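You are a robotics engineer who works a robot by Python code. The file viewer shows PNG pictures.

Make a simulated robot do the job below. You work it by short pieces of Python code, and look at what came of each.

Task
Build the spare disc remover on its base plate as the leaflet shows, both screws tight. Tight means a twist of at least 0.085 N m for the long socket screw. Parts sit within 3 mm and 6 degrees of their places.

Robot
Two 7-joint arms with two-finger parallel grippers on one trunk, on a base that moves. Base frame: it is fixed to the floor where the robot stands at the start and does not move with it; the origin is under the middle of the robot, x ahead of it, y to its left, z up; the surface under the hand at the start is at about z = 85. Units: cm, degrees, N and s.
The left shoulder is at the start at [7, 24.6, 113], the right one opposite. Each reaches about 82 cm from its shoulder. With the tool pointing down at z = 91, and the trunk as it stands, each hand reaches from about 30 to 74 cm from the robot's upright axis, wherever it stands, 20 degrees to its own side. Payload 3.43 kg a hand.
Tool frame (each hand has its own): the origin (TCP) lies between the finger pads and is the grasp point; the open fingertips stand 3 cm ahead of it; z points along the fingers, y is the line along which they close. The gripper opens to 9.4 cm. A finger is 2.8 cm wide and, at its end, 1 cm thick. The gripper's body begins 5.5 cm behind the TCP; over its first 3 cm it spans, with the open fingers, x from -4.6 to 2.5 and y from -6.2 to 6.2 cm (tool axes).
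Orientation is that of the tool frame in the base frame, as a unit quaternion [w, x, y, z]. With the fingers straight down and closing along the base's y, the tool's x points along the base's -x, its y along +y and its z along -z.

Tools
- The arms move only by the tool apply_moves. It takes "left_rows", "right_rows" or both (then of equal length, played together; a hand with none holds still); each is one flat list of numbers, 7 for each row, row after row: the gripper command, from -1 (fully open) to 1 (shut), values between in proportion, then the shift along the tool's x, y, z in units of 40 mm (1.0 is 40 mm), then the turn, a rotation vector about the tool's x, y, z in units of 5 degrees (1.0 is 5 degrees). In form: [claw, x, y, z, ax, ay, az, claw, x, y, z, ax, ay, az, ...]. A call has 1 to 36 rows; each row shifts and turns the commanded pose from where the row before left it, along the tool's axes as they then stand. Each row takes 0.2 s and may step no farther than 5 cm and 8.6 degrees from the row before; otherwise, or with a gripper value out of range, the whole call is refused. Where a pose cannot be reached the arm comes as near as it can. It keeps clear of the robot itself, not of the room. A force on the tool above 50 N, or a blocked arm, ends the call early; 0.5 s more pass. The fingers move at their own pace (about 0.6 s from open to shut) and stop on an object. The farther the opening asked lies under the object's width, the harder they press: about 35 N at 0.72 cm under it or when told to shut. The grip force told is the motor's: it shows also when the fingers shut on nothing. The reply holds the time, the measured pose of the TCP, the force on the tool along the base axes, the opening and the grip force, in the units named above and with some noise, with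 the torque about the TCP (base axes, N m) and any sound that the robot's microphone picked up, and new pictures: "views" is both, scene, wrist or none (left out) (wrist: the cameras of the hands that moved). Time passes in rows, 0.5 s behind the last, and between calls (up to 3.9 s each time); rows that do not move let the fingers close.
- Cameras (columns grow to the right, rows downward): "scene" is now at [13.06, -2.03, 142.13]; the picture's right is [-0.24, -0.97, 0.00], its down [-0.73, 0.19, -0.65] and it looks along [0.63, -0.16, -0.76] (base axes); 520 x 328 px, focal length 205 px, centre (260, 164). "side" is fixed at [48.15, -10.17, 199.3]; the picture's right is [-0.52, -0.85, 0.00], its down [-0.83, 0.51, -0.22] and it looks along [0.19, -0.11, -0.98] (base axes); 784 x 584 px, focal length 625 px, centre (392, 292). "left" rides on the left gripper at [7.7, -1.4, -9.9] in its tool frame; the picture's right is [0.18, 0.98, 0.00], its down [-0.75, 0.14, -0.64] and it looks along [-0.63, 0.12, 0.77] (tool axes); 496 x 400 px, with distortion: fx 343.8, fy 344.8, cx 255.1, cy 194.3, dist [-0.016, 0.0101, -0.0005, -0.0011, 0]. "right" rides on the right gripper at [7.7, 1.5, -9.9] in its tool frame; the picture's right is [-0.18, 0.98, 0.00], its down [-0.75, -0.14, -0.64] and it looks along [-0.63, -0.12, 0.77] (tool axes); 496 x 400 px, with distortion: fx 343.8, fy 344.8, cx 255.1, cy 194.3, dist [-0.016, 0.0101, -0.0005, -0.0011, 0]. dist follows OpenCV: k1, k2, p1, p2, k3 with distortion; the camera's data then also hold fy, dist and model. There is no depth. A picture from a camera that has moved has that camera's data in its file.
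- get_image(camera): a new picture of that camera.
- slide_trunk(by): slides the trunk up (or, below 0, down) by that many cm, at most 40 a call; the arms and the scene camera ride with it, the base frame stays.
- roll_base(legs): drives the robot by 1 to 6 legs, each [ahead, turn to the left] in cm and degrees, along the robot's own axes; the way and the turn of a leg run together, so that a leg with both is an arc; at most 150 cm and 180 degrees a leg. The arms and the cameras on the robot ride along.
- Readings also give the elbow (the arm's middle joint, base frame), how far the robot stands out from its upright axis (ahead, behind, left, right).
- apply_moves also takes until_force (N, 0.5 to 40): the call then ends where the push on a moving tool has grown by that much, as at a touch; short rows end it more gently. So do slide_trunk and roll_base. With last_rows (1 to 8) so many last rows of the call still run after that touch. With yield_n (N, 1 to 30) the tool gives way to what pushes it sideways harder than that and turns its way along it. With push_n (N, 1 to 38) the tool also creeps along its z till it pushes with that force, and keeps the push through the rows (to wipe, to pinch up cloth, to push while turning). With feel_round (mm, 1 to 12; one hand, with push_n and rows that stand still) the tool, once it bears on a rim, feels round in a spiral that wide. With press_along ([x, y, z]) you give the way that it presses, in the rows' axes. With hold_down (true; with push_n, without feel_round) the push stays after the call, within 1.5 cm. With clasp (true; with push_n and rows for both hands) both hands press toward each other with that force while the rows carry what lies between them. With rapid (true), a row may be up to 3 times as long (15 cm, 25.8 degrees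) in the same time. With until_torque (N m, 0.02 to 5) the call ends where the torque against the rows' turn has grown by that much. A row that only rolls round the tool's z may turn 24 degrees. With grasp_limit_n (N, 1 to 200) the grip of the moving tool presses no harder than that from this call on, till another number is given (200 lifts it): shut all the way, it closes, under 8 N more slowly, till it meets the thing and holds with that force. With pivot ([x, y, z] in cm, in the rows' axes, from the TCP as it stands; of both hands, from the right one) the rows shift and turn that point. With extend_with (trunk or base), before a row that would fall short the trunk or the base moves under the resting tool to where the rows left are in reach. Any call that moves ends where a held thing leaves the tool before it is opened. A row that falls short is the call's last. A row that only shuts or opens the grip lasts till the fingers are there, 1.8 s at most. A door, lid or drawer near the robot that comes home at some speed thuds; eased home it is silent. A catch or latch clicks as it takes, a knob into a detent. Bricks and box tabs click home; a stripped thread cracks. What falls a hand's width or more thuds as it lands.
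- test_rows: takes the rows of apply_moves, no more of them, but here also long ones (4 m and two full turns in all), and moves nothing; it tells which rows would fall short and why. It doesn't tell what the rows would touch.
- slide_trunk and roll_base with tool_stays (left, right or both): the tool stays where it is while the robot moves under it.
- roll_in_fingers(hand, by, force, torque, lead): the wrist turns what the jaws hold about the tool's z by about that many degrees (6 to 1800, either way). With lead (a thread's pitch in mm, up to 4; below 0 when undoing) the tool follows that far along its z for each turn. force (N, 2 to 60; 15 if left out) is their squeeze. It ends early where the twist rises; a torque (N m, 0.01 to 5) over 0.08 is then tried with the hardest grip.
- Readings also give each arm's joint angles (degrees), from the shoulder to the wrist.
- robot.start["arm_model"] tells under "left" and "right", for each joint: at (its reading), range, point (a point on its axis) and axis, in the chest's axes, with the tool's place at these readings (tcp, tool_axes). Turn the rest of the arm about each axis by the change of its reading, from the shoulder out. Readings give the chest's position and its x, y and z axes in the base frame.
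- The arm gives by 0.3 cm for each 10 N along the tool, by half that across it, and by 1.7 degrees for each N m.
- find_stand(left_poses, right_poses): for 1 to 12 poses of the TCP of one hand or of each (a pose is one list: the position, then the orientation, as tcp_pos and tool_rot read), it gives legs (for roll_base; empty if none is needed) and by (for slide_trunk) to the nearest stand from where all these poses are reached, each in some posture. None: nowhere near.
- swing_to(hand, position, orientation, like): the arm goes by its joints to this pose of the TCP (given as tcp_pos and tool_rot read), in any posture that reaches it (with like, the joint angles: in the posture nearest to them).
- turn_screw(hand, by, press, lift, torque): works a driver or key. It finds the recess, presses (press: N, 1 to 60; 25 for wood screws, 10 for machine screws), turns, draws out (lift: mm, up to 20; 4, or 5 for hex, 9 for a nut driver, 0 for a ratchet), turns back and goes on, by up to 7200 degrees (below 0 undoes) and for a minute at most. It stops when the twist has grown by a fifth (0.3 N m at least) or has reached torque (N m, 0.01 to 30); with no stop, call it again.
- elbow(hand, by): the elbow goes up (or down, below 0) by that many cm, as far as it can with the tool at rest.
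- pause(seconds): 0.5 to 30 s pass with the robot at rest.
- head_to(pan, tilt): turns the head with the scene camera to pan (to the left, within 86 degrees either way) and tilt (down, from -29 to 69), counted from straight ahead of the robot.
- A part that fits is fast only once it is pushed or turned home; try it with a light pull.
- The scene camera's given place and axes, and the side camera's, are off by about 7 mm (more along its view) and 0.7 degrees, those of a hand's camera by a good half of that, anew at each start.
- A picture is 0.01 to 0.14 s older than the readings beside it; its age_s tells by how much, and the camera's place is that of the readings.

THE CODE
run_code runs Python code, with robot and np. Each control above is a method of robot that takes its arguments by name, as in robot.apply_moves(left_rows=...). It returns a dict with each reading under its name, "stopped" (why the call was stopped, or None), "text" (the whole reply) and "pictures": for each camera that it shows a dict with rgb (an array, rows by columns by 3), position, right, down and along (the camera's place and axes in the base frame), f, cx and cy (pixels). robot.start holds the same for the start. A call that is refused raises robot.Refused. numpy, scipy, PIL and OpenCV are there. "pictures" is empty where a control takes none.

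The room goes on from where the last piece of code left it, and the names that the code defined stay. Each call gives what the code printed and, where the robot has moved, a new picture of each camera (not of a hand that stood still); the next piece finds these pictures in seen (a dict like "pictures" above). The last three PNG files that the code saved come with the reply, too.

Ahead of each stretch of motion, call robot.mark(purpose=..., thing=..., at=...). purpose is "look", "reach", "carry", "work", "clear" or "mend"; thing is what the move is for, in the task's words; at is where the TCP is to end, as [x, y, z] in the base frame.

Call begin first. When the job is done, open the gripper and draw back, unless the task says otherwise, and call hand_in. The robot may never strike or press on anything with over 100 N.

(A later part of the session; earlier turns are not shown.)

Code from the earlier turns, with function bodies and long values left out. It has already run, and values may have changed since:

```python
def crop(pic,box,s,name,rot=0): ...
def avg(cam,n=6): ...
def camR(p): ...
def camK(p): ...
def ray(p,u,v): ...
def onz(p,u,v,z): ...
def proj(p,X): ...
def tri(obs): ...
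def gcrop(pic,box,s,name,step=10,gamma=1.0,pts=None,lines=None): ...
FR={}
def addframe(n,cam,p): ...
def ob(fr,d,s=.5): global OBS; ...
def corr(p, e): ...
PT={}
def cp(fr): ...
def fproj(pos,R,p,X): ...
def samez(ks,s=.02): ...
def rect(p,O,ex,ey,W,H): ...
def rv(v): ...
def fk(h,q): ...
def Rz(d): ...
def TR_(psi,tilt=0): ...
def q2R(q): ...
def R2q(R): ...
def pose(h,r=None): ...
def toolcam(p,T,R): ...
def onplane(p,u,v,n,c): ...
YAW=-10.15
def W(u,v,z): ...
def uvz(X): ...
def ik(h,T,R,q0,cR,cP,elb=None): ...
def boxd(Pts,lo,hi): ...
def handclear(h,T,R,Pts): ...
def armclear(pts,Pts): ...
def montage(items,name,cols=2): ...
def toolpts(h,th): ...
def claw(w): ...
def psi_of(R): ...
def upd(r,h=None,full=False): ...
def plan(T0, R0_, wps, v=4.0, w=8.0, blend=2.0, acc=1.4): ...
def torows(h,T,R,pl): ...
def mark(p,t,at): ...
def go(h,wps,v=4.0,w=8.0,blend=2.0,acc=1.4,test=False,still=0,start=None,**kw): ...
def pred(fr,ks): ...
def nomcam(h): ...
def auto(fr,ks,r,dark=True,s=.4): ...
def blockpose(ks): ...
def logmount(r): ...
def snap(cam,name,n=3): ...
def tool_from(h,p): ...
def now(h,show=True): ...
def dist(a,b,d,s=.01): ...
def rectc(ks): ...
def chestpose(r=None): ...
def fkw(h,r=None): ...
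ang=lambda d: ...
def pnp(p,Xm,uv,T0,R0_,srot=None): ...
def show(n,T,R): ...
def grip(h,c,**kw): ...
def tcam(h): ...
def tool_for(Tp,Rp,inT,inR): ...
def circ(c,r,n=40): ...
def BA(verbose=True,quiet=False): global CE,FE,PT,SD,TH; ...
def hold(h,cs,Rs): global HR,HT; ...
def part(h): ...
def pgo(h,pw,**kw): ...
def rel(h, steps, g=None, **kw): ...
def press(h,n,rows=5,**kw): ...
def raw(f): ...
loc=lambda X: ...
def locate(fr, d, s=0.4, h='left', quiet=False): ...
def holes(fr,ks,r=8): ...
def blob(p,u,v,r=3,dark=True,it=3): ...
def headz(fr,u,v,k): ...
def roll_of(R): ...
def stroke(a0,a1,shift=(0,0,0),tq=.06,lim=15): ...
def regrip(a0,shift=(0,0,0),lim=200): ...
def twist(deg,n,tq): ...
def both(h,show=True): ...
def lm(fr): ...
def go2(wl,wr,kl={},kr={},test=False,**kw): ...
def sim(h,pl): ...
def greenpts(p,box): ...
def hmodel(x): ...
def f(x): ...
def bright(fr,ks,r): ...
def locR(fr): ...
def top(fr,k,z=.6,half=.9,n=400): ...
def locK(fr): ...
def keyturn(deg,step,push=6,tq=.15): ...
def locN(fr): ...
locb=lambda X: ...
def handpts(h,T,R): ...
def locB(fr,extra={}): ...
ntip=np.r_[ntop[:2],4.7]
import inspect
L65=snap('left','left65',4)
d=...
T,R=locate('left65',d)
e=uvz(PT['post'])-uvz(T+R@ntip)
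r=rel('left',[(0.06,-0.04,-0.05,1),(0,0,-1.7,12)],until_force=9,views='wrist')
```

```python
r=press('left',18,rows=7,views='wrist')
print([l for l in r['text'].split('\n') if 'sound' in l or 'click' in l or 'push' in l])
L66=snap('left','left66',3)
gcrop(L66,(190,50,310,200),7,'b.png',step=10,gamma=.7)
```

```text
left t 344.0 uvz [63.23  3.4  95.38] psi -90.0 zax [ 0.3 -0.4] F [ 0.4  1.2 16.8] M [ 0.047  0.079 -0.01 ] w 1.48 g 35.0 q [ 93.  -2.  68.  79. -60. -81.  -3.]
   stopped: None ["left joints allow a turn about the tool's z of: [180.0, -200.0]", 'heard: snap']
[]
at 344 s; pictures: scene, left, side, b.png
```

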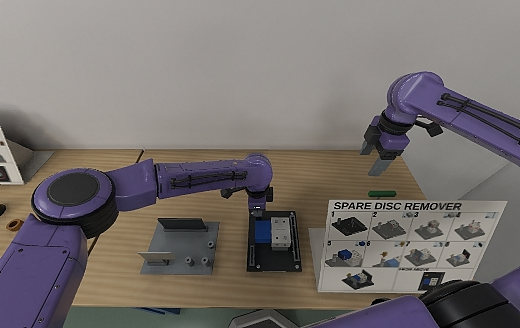

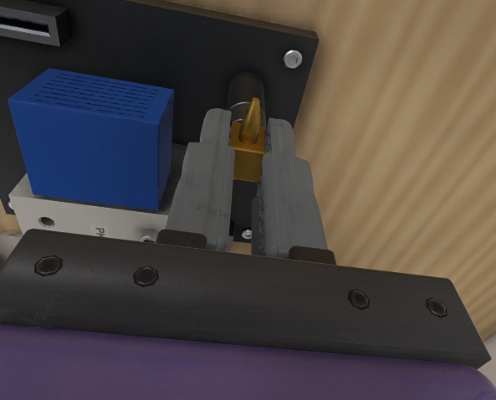

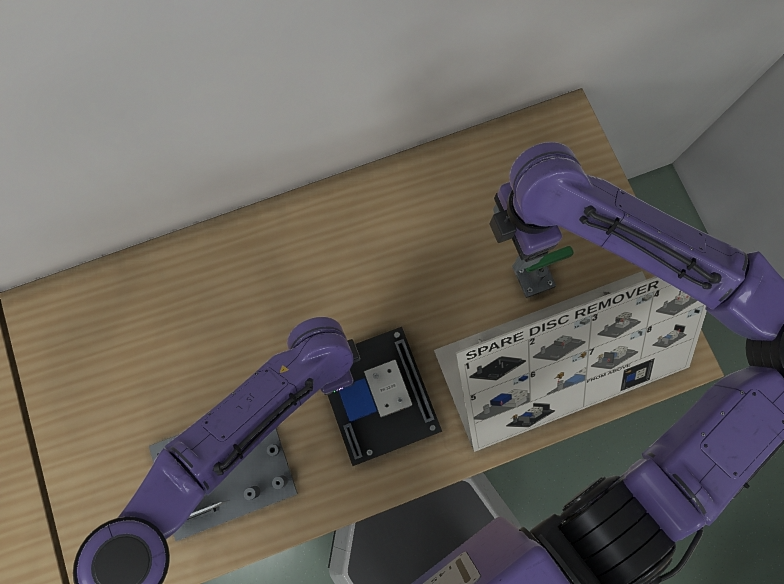

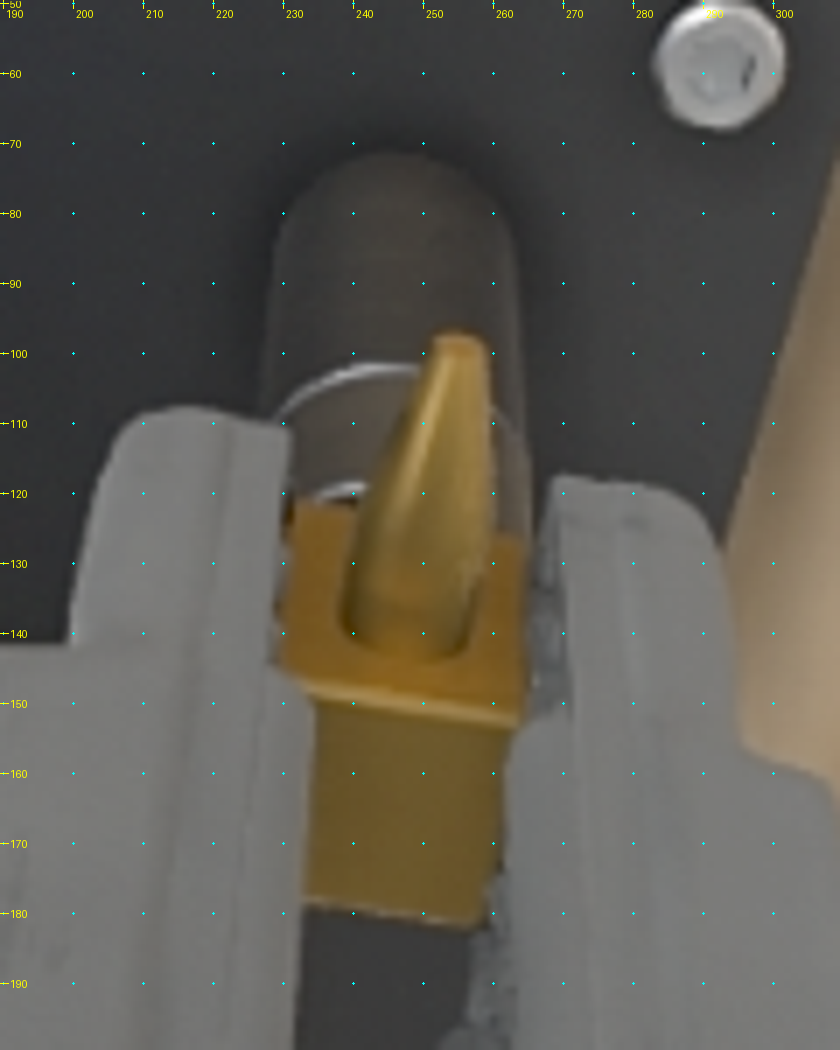

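```python
print(r['text'][-500:])
r=rel('left',[(0,0,0.15,2),(0,0,0,2)],views='none')
print([l for l in r['text'].split('\n') if 'mean' in l])
```

```text
pper_width: 6.79
right_grip_force: 0.2
right_joint angles: [168.3, 82.8, 18.3, 113.2, -43.5, -112.9, -12.9]
right_elbow: [32.81, -54.35, 129.67]
left joints allow a turn about the tool's z of: [180.0, -200.0]
trunk travel left (down, up): [-83.8, 0.2]
robot x, y, heading: [17.64, -2.48, 4.5]
stands out: [49.9, 27.2, 30.9, 60.0]
chest position: [17.39, -2.22, 125.87]
chest axes: [[0.9965, 0.084, 0.0014], [-0.084, 0.9965, -0.0001], [-0.0014, -0.0001, 1.0]]
head pan, tilt: [-14.2, 49.3]
heard: snap
left t 344.9 uvz [63.23  3.39 95.38] psi -89.9 zax [ 0.5 -0.1] F [ 1.8  0.1 13.5] M [0.018 0.013 0.01 ] w 1.48 g 35.1 q [ 93.  -2.  68.  79. -60. -81.  -2.]
   stopped: None ["left joints allow a turn about the tool's z of: [180.0, -200.0]"]
['left_mean force: [1.78, 0.47, 13.95]', 'right_mean force: [0.25, 0.05, 0.12]']
at 345 s; pictures: scene, side
```

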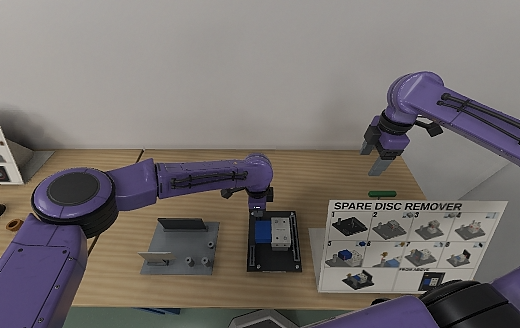

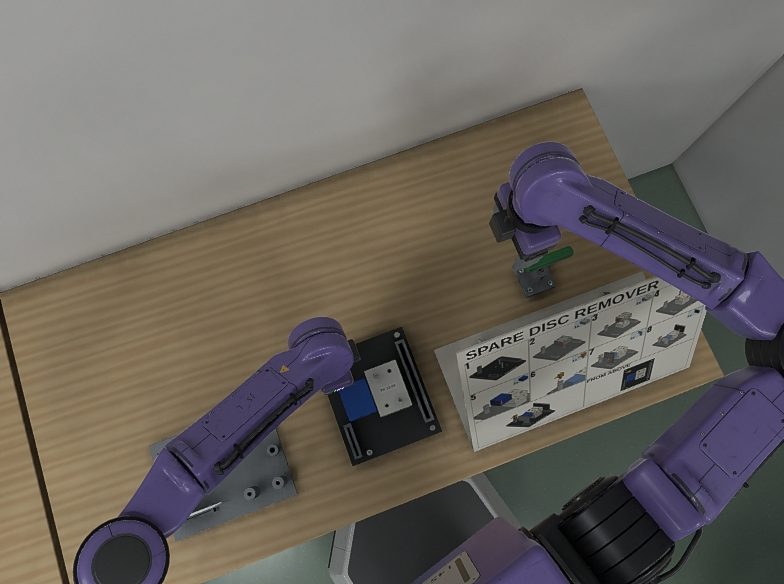

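```python
r=rel('left',[(0,0,0.58,3),(0,0,0,2)],views='none')
print([l for l in r['text'].split('\n') if 'mean' in l])
```

```text
left t 346.0 uvz [63.24  3.39 95.38] psi -89.8 zax [ 0.3 -0.1] F [ 2.3 -0.9  0.9] M [ 0.023 -0.016  0.01 ] w 1.48 g 35.6 q [ 93.  -2.  68.  80. -60. -81.  -2.]
   stopped: None ["left joints allow a turn about the tool's z of: [180.0, -200.0]"]
['left_mean force: [1.51, -0.67, 1.77]', 'right_mean force: [0.15, -0.03, -0.06]']
at 346 s; pictures: scene, side
```

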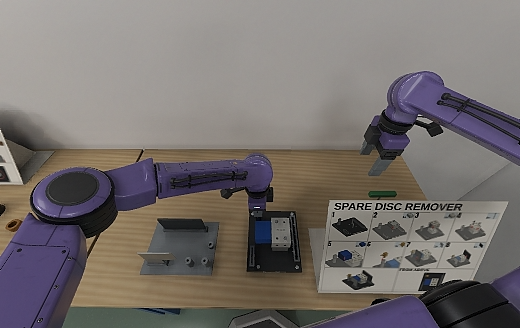

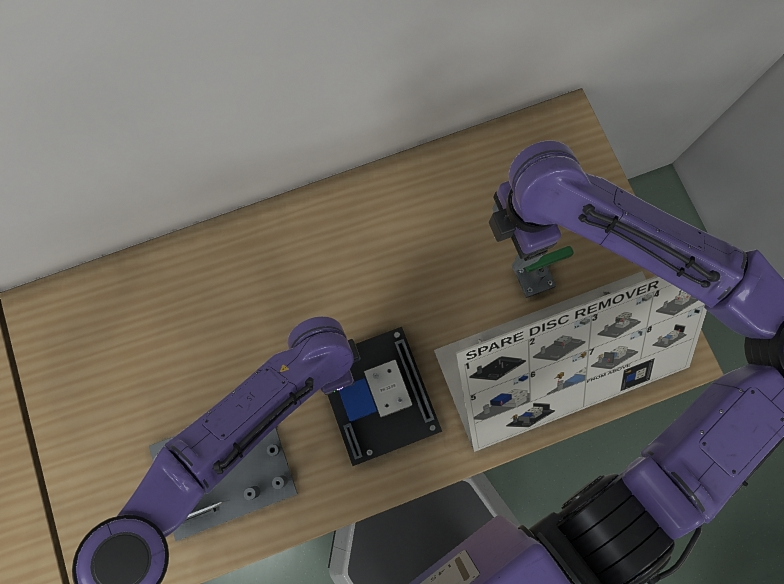

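```python
r=rel('left',[(0.02,0,0.25,2),(0,0,0,2)],views='none')
print([l for l in r['text'].split('\n') if 'mean' in l])
print({k:np.round(uvz(PT[k]),2) for k in ['gyL','gyR','bkL','bkR','tNL','tNR','tFL','tFR','rNL','rNR','rFL','rFR','lFL','lFR','lNL','lNR']})
```

```text
left t 346.9 uvz [63.24  3.39 95.38] psi -89.8 zax [ 0.4 -0.3] F [ 2.8 -1.9 -4.7] M [-0.03  -0.117  0.02 ] w 1.48 g 34.5 q [ 93.  -2.  68.  80. -60. -80.  -2.]
   stopped: None ["left joints allow a turn about the tool's z of: [180.0, -200.0]"]
['left_mean force: [2.62, -2.59, -4.06]', 'right_mean force: [0.14, 0.1, 0.22]']
{'gyL': array([48.91, 36.73, 95.1 ]), 'gyR': array([49.  , 27.21, 95.12]), 'bkL': array([59.61, 35.2 , 93.83]), 'bkR': array([59.64, 21.28, 93.83]), 'tNL': array([45.66, 39.2 , 85.35]), 'tNR': array([45.62, 17.26, 85.35]), 'tFL': array([62.65, 39.18, 85.35]), 'tFR': array([62.59, 17.28, 85.35]), 'rNL': array([47.54,  5.72, 87.95]), 'rNR': array([47.53,  4.31, 87.95]), 'rFL': array([53.62,  5.76, 87.94]), 'rFR': array([53.61,  4.34, 87.95]), 'lFL': array([64.09, -7.82, 87.97]), 'lFR': array([64.08, -9.51, 87.97]), 'lNL': array([48.98, -7.82, 87.97]), 'lNR': array([48.98, -9.55, 87.97])}
at 347 s; pictures: scene, side
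```

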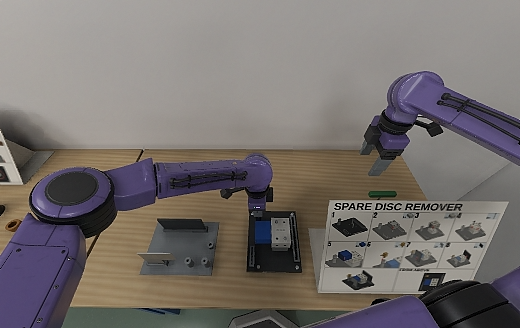

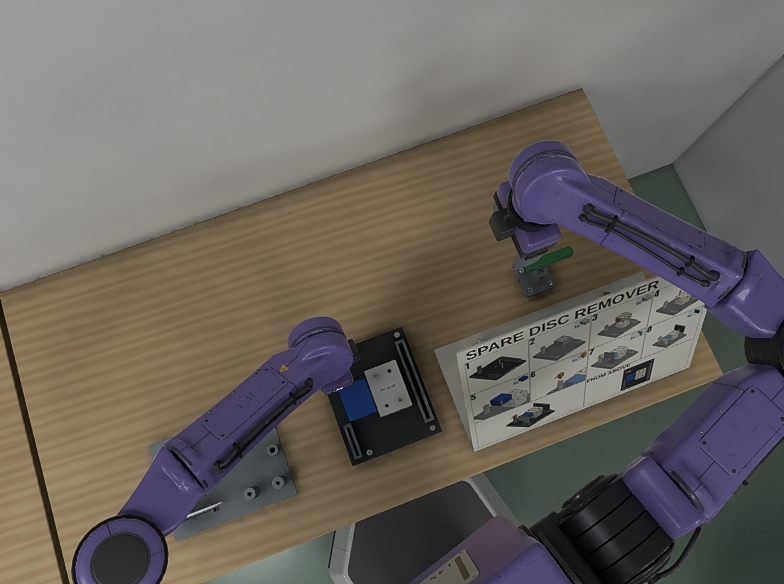

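```python
T,R=both('left')
Rg=TR_(-90+YAW)
pl=go('left',[(W(63.25,3.35,101.5),R,claw(2.8)),(W(48.95,34.2,103),Rg,claw(2.8)),(W(48.95,34.2,100.5),Rg,claw(2.8))],test=True,start=(T,R))
mark('clear','brass nozzle',W(63.25,3.35,101.5))
r=grip('left',claw(2.8))
T,R=both('left')
r=go('left',[(W(63.25,3.35,101.),R)],start=(T,R))
L67=snap('left','left67',3)
gcrop(L67,(150,10,330,160),6,'a.png',step=10,gamma=.7)
```

```text
pose left [63.21  3.31 95.36] psi -89.94 zax [ 0.29 -0.29]
14 rows; leaflet clearance 12.9 every row is in reach
left t 348.4 uvz [63.07  3.39 95.4 ] psi -90.0 zax [ 0.4 -0.2] F [ 0.7  0.3 -0.8] M [-0.004  0.02   0.   ] w 2.79 g 0.1 q [ 93.  -2.  67.  80. -60. -80.  -2.]
   stopped: None ["left joints allow a turn about the tool's z of: [180.0, -190.0]"]
pose left [62.99  3.35 95.32] psi -89.98 zax [ 0.39 -0.22]
left t 349.6 uvz [ 63.53   3.53 101.23] psi -89.8 zax [ 0.3 -0.1] F [-0.2  0.3 -0.5] M [-0.03  -0.005  0.   ] w 2.79 g 0.0 q [ 99.  -0.  71.  82. -53. -86.  -1.]
   stopped: None ["left joints allow a turn about the tool's z of: [190.0, -180.0]"]
at 350 s; pictures: scene, left, side, a.png
```

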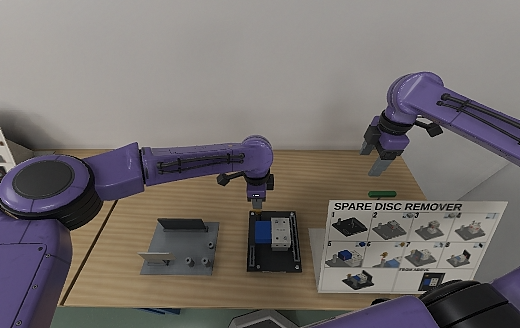

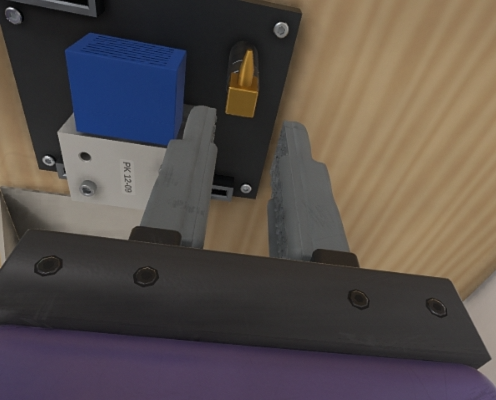

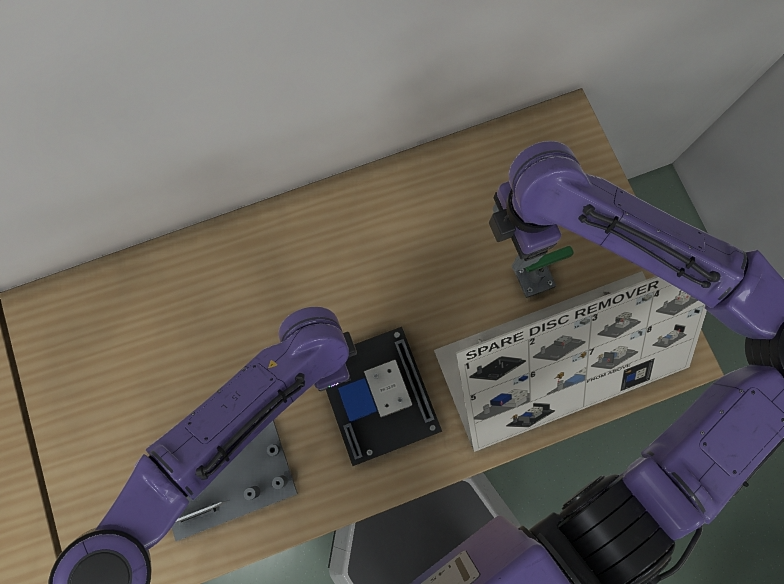

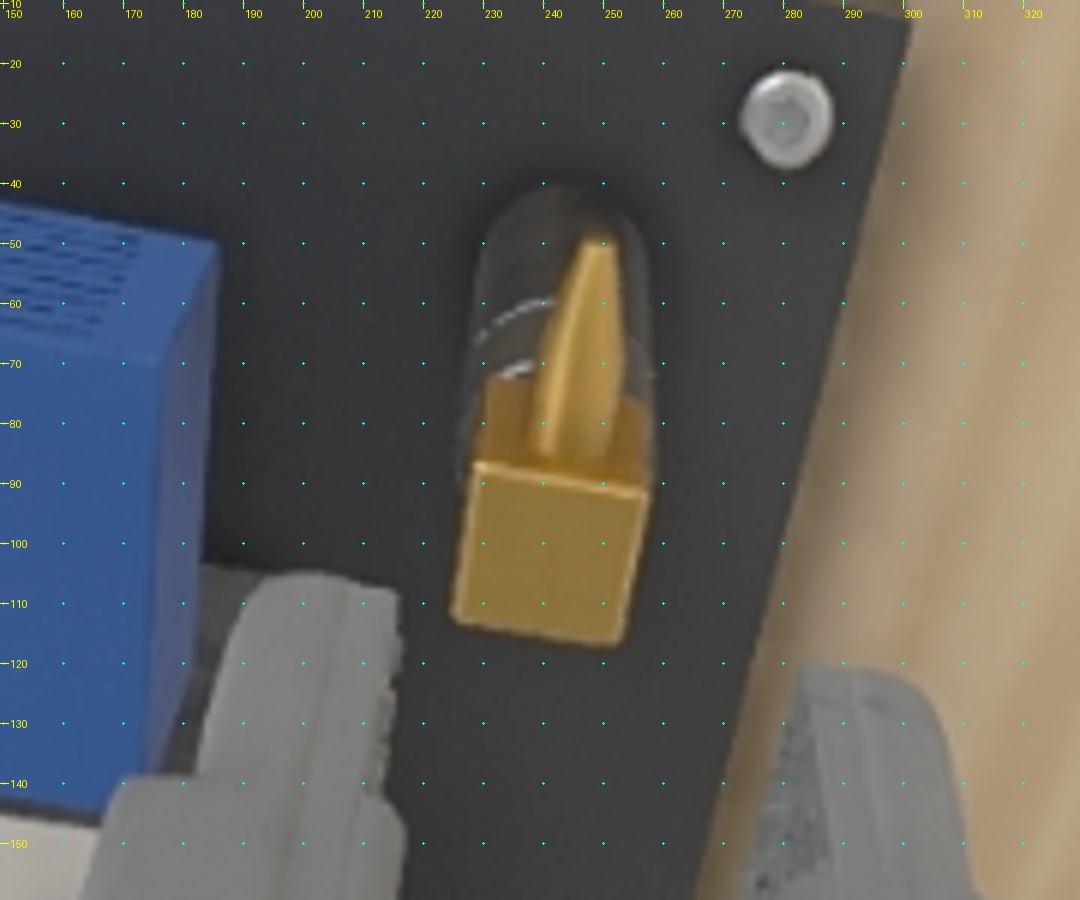

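```python
S70=snap('side','side70',6); C70=snap('scene','scene70',6)
gcrop(S70,(470,290,710,440),5,'a.png',step=1000)
gcrop(C70,(125,205,235,285),10,'b.png',step=10,pts=[proj(cp('scene70'),PT[k])[0] for k in ['gyL','gyR','bkL','bkR']])
print(list(FR.keys()))
```

```text
['scene0', 'side0', 'left0', 'right0', 'right1', 'left2', 'scene2', 'left3', 'side3', 'scene3', 'left4', 'side4', 'scene4', 'left5', 'left6', 'left7', 'scene7', 'left8', 'left9', 'left10', 'scene10', 'side10', 'left11', 'left12', 'left13', 'left14', 'left15', 'right15', 'side15', 'scene15', 'left16', 'left17', 'left18', 'scene18', 'side18', 'left19', 'left20', 'left21', 'left22', 'left23', 'left24', 'left25', 'left26', 'left27', 'left28', 'left29', 'left30', 'left31', 'left32', 'left33', 'left34', 'right35', 'left35', 'scene35', 'right36', 'right37', 'right38', 'right39', 'scene39', 'right40', 'side40', 'right41', 'right42', 'scene42', 'side42', 'right43', 'right44', 'right45', 'right46', 'right47', 'right48', 'right49', 'right50', 'right51', 'right52', 'right53', 'right54', 'right55', 'right56', 'right57', 'right58', 'right59', 'right60', 'left60', 'left61', 'left62', 'left63', 'left64', 'left65', 'left66', 'left67', 'side70', 'scene70']
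at 350 s; pictures: a.png, b.png
```

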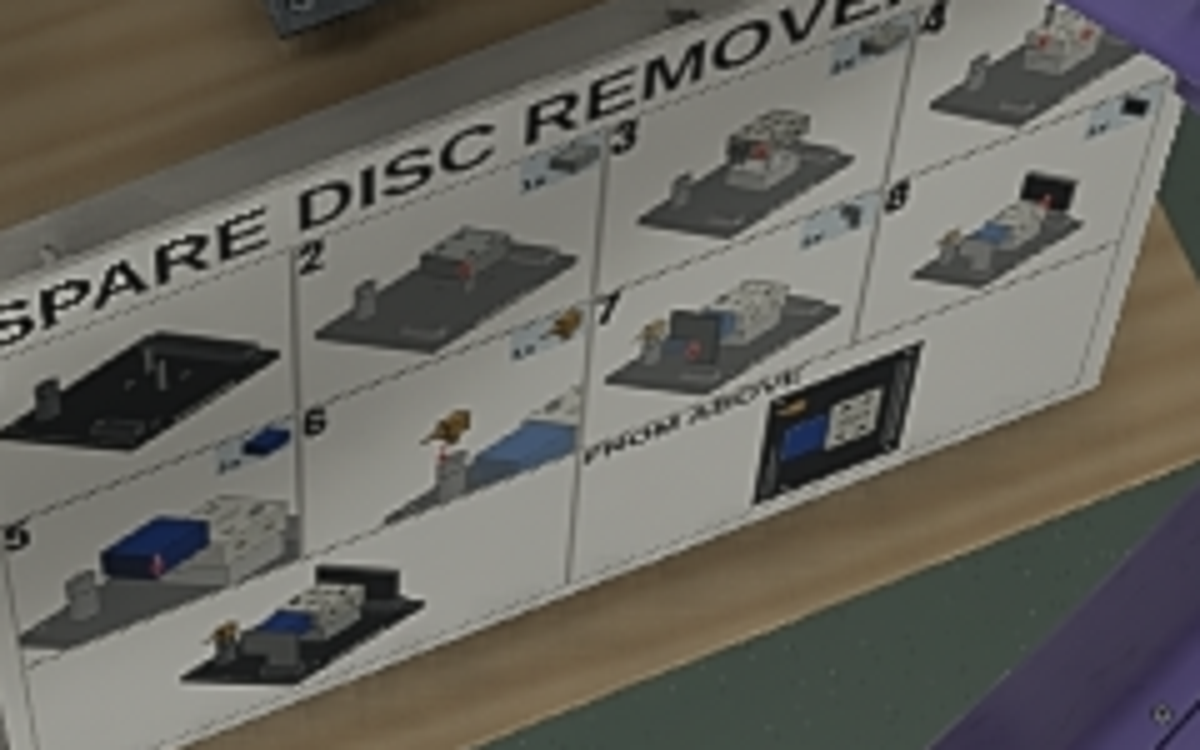

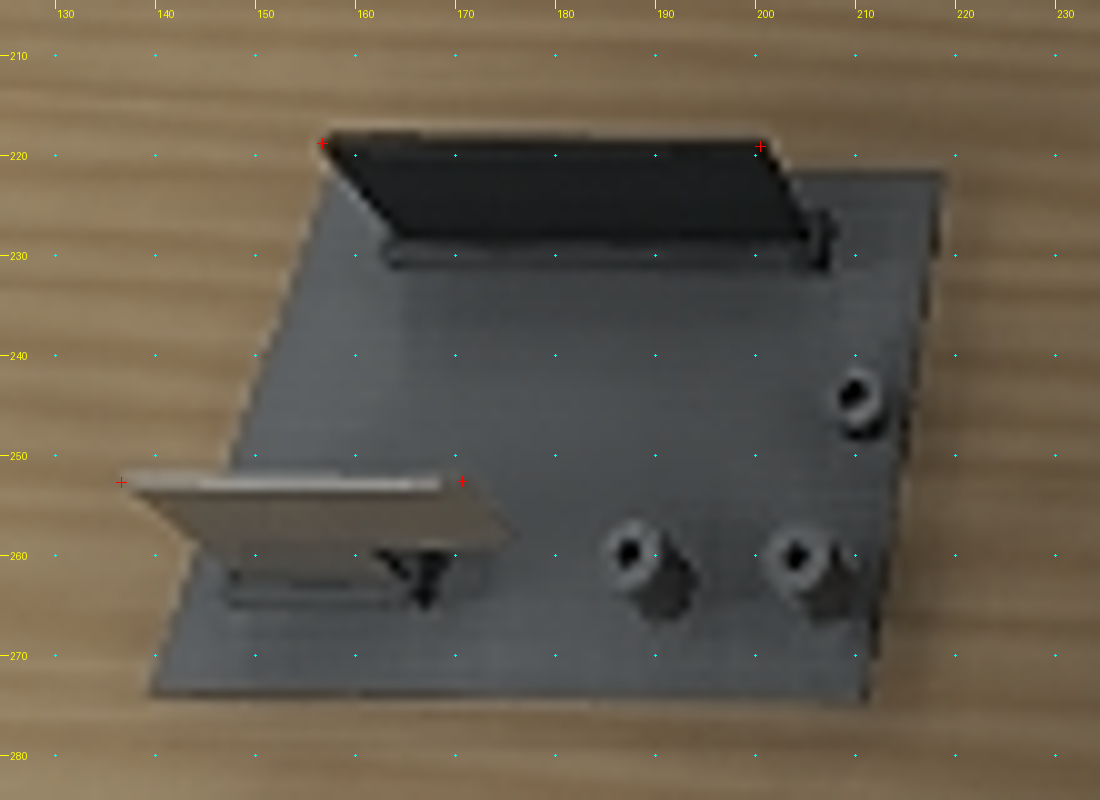

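```python
mark('reach','grey plate',W(48.95,34.2,96.1))
T,R=both('left')
r=go('left',[(W(48.95,34.2,102.5),Rg,claw(2.8)),(W(48.95,34.2,100.3),Rg,claw(2.8))],start=(T,R))
L68=snap('left','left68',4)
print(pred('left68',['gyL','gyR','bkL','bkR','tNL','tFL','tNR']))
gcrop(L68,(0,0,496,400),2.2,'a.png',step=50,pts=list(pred('left68',['gyL','gyR','bkL','bkR','tNL','tFL','tNR']).values()))
gcrop(L68,(170,0,330,260),4.5,'b.png',step=10,pts=list(pred('left68',['gyL','gyR']).values()))
```

```text
pose left [ 63.47   3.47 101.23] psi -89.94 zax [ 0.35 -0.19]
left t 352.5 uvz [ 48.84  34.1  100.44] psi -90.0 zax [-0.2 -0. ] F [-0.   0.1 -0.6] M [-0.028  0.046 -0.02 ] w 2.79 g 0.0 q [110.  67.  57. 129. -67. -88. -19.]
   stopped: None ["left joints allow a turn about the tool's z of: [150.0, -300.0]"]
{'gyL': array([255.434,  68.912]), 'gyR': array([228.941, 218.102]), 'bkL': array([441.321, 124.164]), 'bkR': array([350.656, 276.269]), 'tNL': array([210.598, -38.588]), 'tFL': array([460.952,  18.193]), 'tNR': array([188.137, 215.67 ])}
at 352 s; pictures: scene, left, side, a.png, b.png
```

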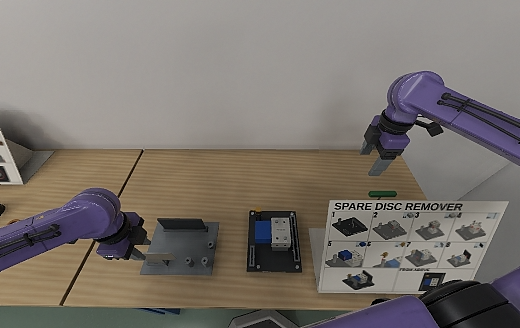

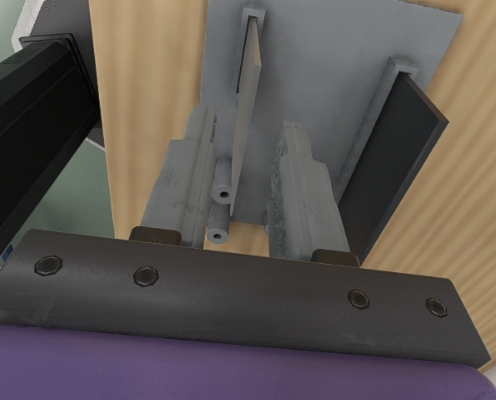

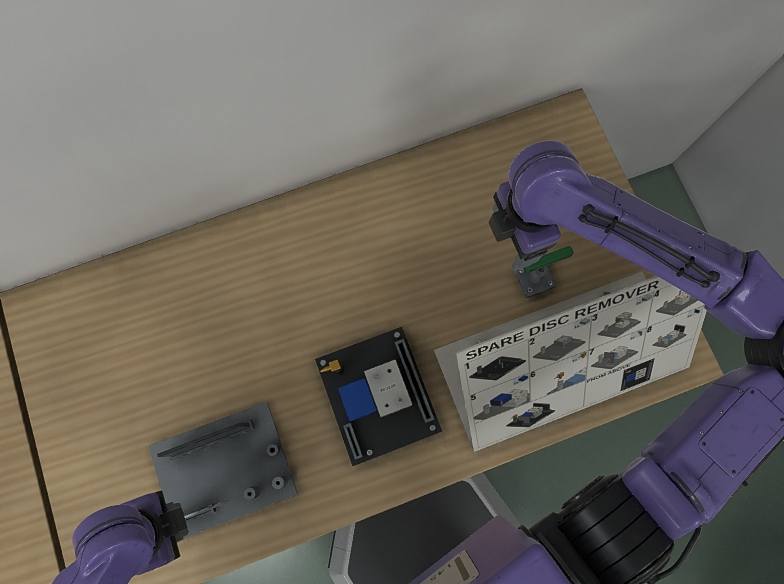

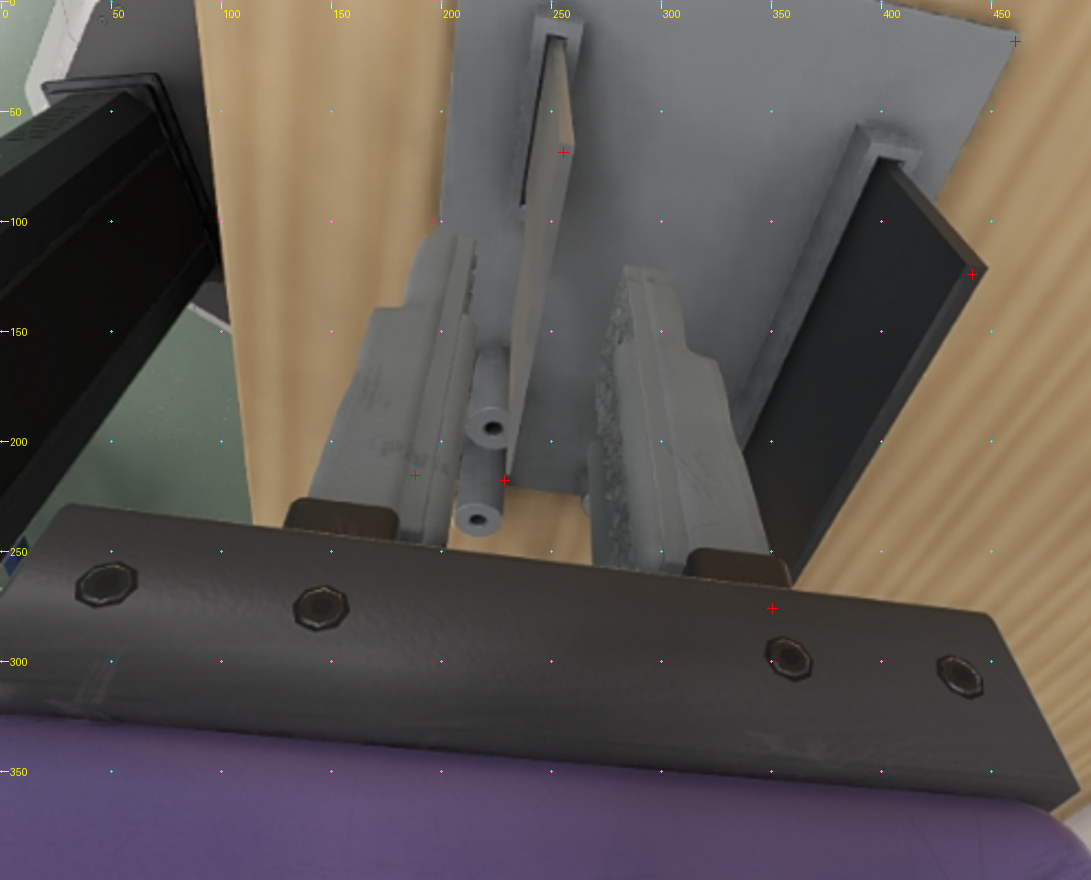

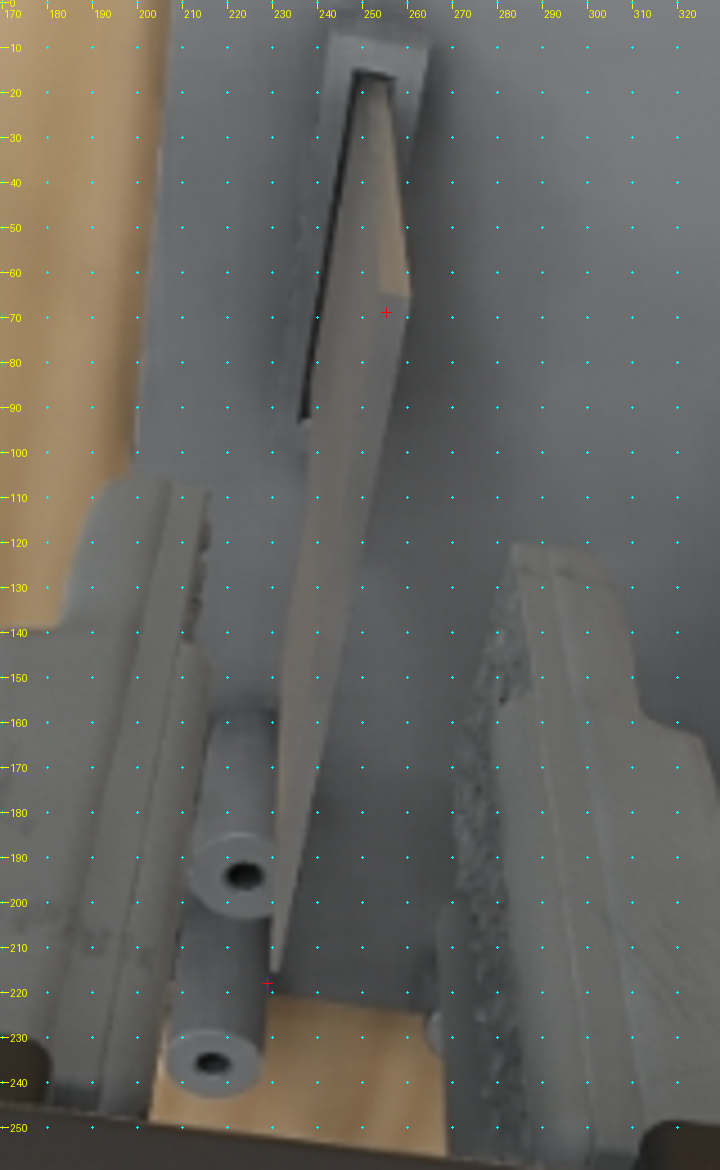

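```python
def stretch(pic,box,s,name,lo=None,hi=None,step=10,pts=None,lines=None):
    x0,y0,x1,y1=box; a=pic['rgb'].astype(float); sub=a[y0:y1,x0:x1]
    lo=np.percentile(sub,3) if lo is None else lo; hi=np.percentile(sub,99) if hi is None else hi
    gcrop(np.clip((a-lo)/(hi-lo),0,1)*255,box,s,name,step=step,pts=pts,lines=lines)
stretch(L68,(230,0,280,80),13,'a.png',lo=70,hi=140,step=5)
stretch(L68,(210,140,260,230),12,'b.png',lo=50,hi=130,step=5)
p=cp('left68')
for uv in [(253.5,64.5),(260.7,65.5),(231.5,215.5)]: print(uv,np.round(uvz(onz(p,*uv,95.1)),2))
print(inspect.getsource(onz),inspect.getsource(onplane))
T,R=both('left')
```

```text
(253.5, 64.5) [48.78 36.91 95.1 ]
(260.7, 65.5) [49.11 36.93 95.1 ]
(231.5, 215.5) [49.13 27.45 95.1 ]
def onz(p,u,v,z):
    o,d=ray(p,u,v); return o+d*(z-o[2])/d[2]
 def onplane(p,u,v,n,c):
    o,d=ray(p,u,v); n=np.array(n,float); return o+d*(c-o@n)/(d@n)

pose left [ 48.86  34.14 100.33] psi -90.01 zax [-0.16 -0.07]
at 352 s; pictures: a.png, b.png
```

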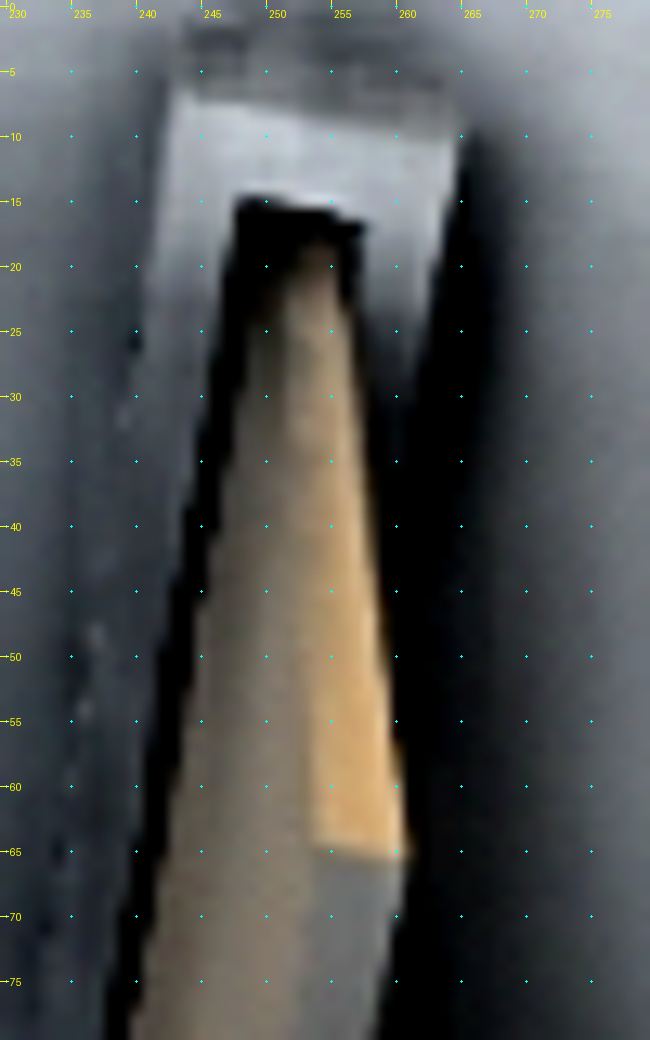

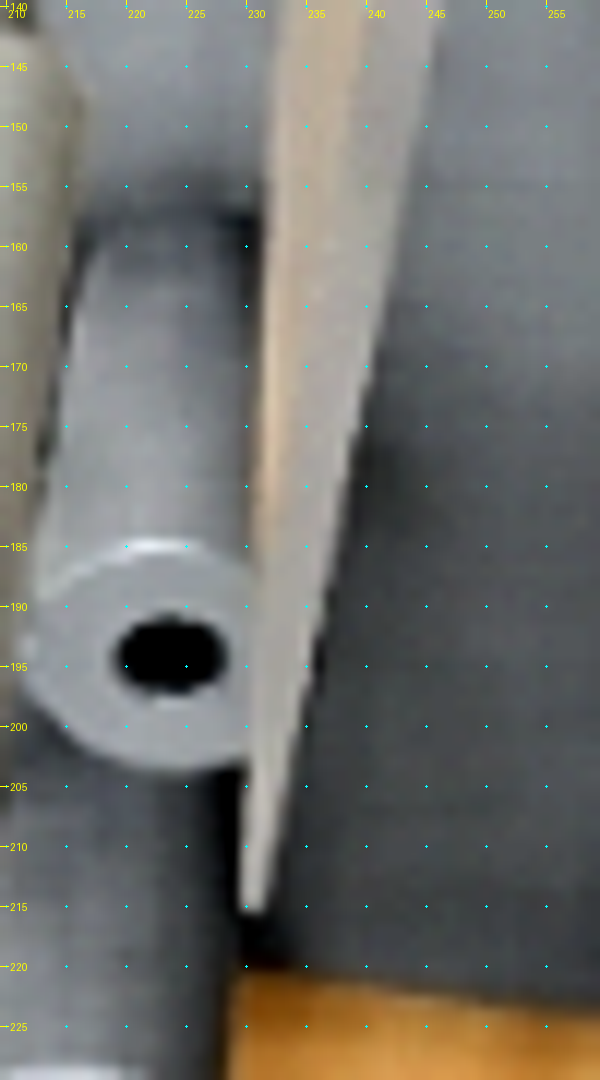

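```python
nv=W(0,1,0)
for uv in [(251.5,22),(255.8,22),(252.2,40),(257.9,40),(253.5,64.5),(260.8,65.5)]: print(uv,np.round(uvz(onplane(p,*uv,nv,36.92)),2))
for z in [86.5,87,87.5]:
    print(z,[np.round(uvz(onz(p,*uv,z))[:2],2) for uv in [(247.7,14.5),(257.8,16.3),(235.6,93.5),(242.8,6.8),(264.7,10.5)]])
stretch(L68,(380,45,460,140),11,'a.png',lo=20,hi=160,step=5)
stretch(L68,(325,190,400,280),11,'b.png',lo=20,hi=160,step=5)
Tn,Rn=tool_from('left',FR['left68'][1]); print(uvz(Tn))
```

```text
(251.5, 22) [48.65 36.92 87.97]
(255.8, 22) [48.91 36.92 87.77]
(252.2, 40) [48.71 36.92 91.54]
(257.9, 40) [49.02 36.92 91.34]
(253.5, 64.5) [48.78 36.92 95.11]
(260.8, 65.5) [49.12 36.92 95.07]
86.5 [array([48.38, 36.96]), array([49.04, 36.97]), array([48.41, 31.56]), array([48.  , 37.34]), array([49.41, 37.39])]
87 [array([48.37, 37.07]), array([49.01, 37.09]), array([48.4 , 31.79]), array([48.  , 37.44]), array([49.37, 37.49])]
87.5 [array([48.36, 37.18]), array([48.99, 37.2 ]), array([48.38, 32.01]), array([48.  , 37.54]), array([49.34, 37.59])]
[ 48.89   34.178 100.222]
at 352 s; pictures: a.png, b.png
```

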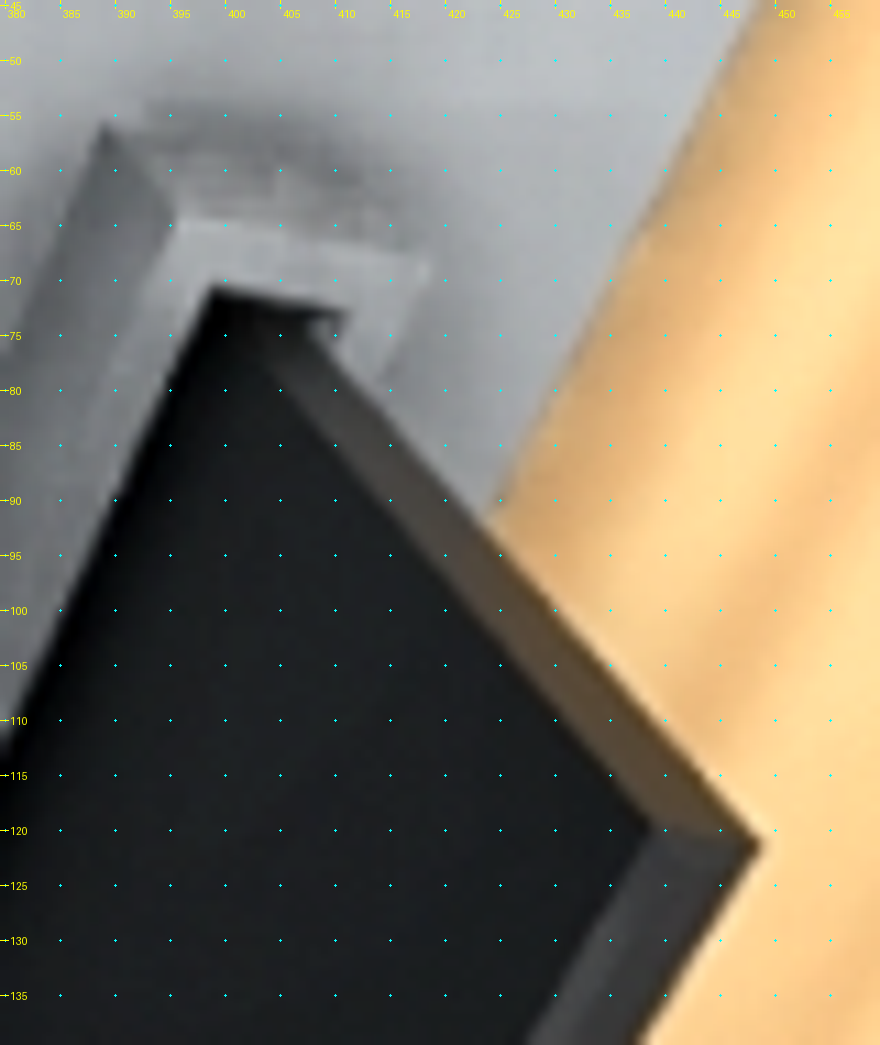

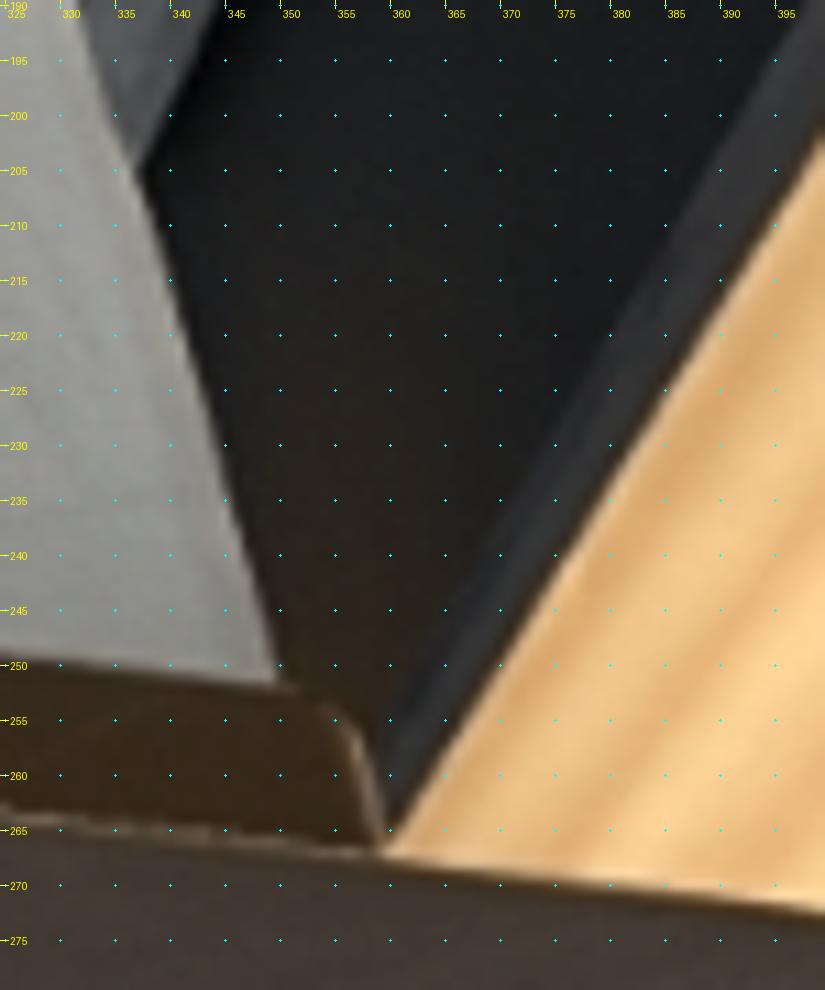

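```python
r=rel('left',[(-0.12,0.17,-2.6,2),(0,0,-1.55,2)],g=claw(2.0))
L69=snap('left','left69',4)
p=cp('left69'); print(uvz(tool_from('left',FR['left69'][1])[0]))
G=[W(48.78,36.91,95.1),W(49.11,36.93,95.1),W(49.13,27.45,95.1)]
print(proj(p,np.array(G)))
gcrop(L69,(190,20,310,290),4.2,'a.png',step=10,pts=proj(p,np.array(G)))
```

```text
left t 353.8 uvz [48.8  34.42 96.04] psi -90.0 zax [-0.2 -0. ] F [-0.1  0.2 -0.1] M [-0.022 -0.045 -0.01 ] w 1.98 g 0.0 q [105.  66.  54. 127. -75. -82. -21.]
   stopped: None ["left joints allow a turn about the tool's z of: [150.0, -310.0]"]
[48.702 34.257 96.211]
[[258.043 107.447]
 [267.053 108.518]
 [230.855 268.682]]
at 354 s; pictures: scene, left, side, a.png
```

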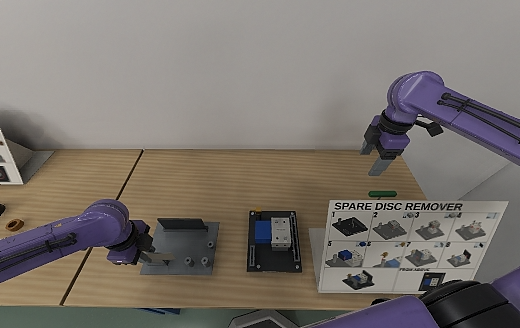

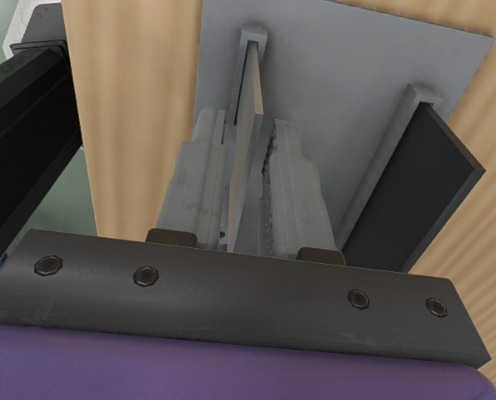

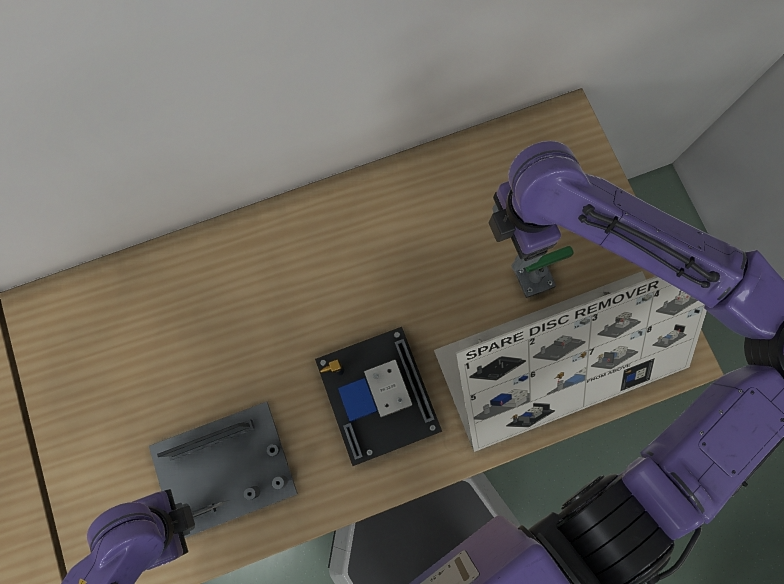

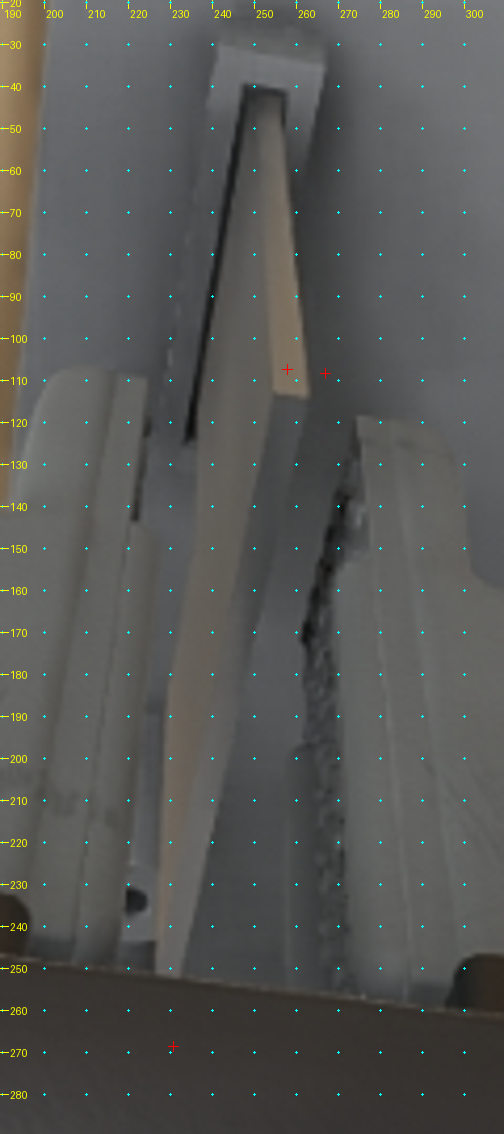

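```python
p8=cp('left68')
PT['g1']=onz(p8,253.5,64.5,95.1); PT['g2']=onz(p8,260.8,65.5,95.1)
PT['gs1']=onz(p8,247.7,14.5,86.8); PT['gs2']=onz(p8,257.8,16.3,86.8); PT['gs3']=onz(p8,235.6,93.5,86.8)
PT['b1']=onz(p8,438.8,119.5,93.83); PT['b2']=onz(p8,448.9,121.5,93.83); PT['bs1']=onz(p8,398.8,70.3,86.8); PT['bs2']=onz(p8,411.5,73,86.8)
PT['b3']=onz(p8,361,265,93.83)
print({k:np.round(uvz(PT[k]),2) for k in ['b1','b2','b3','bs1','bs2']})
stretch(L69,(395,70,496,200),8,'a.png',lo=20,hi=160,step=5)
stretch(L69,(225,20,280,135),9,'b.png',lo=50,hi=140,step=5)
```

```text
{'b1': array([59.33, 35.43, 93.83]), 'b2': array([59.94, 35.42, 93.83]), 'b3': array([59.91, 22.8 , 93.83]), 'bs1': array([59.38, 35.5 , 86.8 ]), 'bs2': array([60.34, 35.49, 86.8 ])}
at 354 s; pictures: a.png, b.png
```

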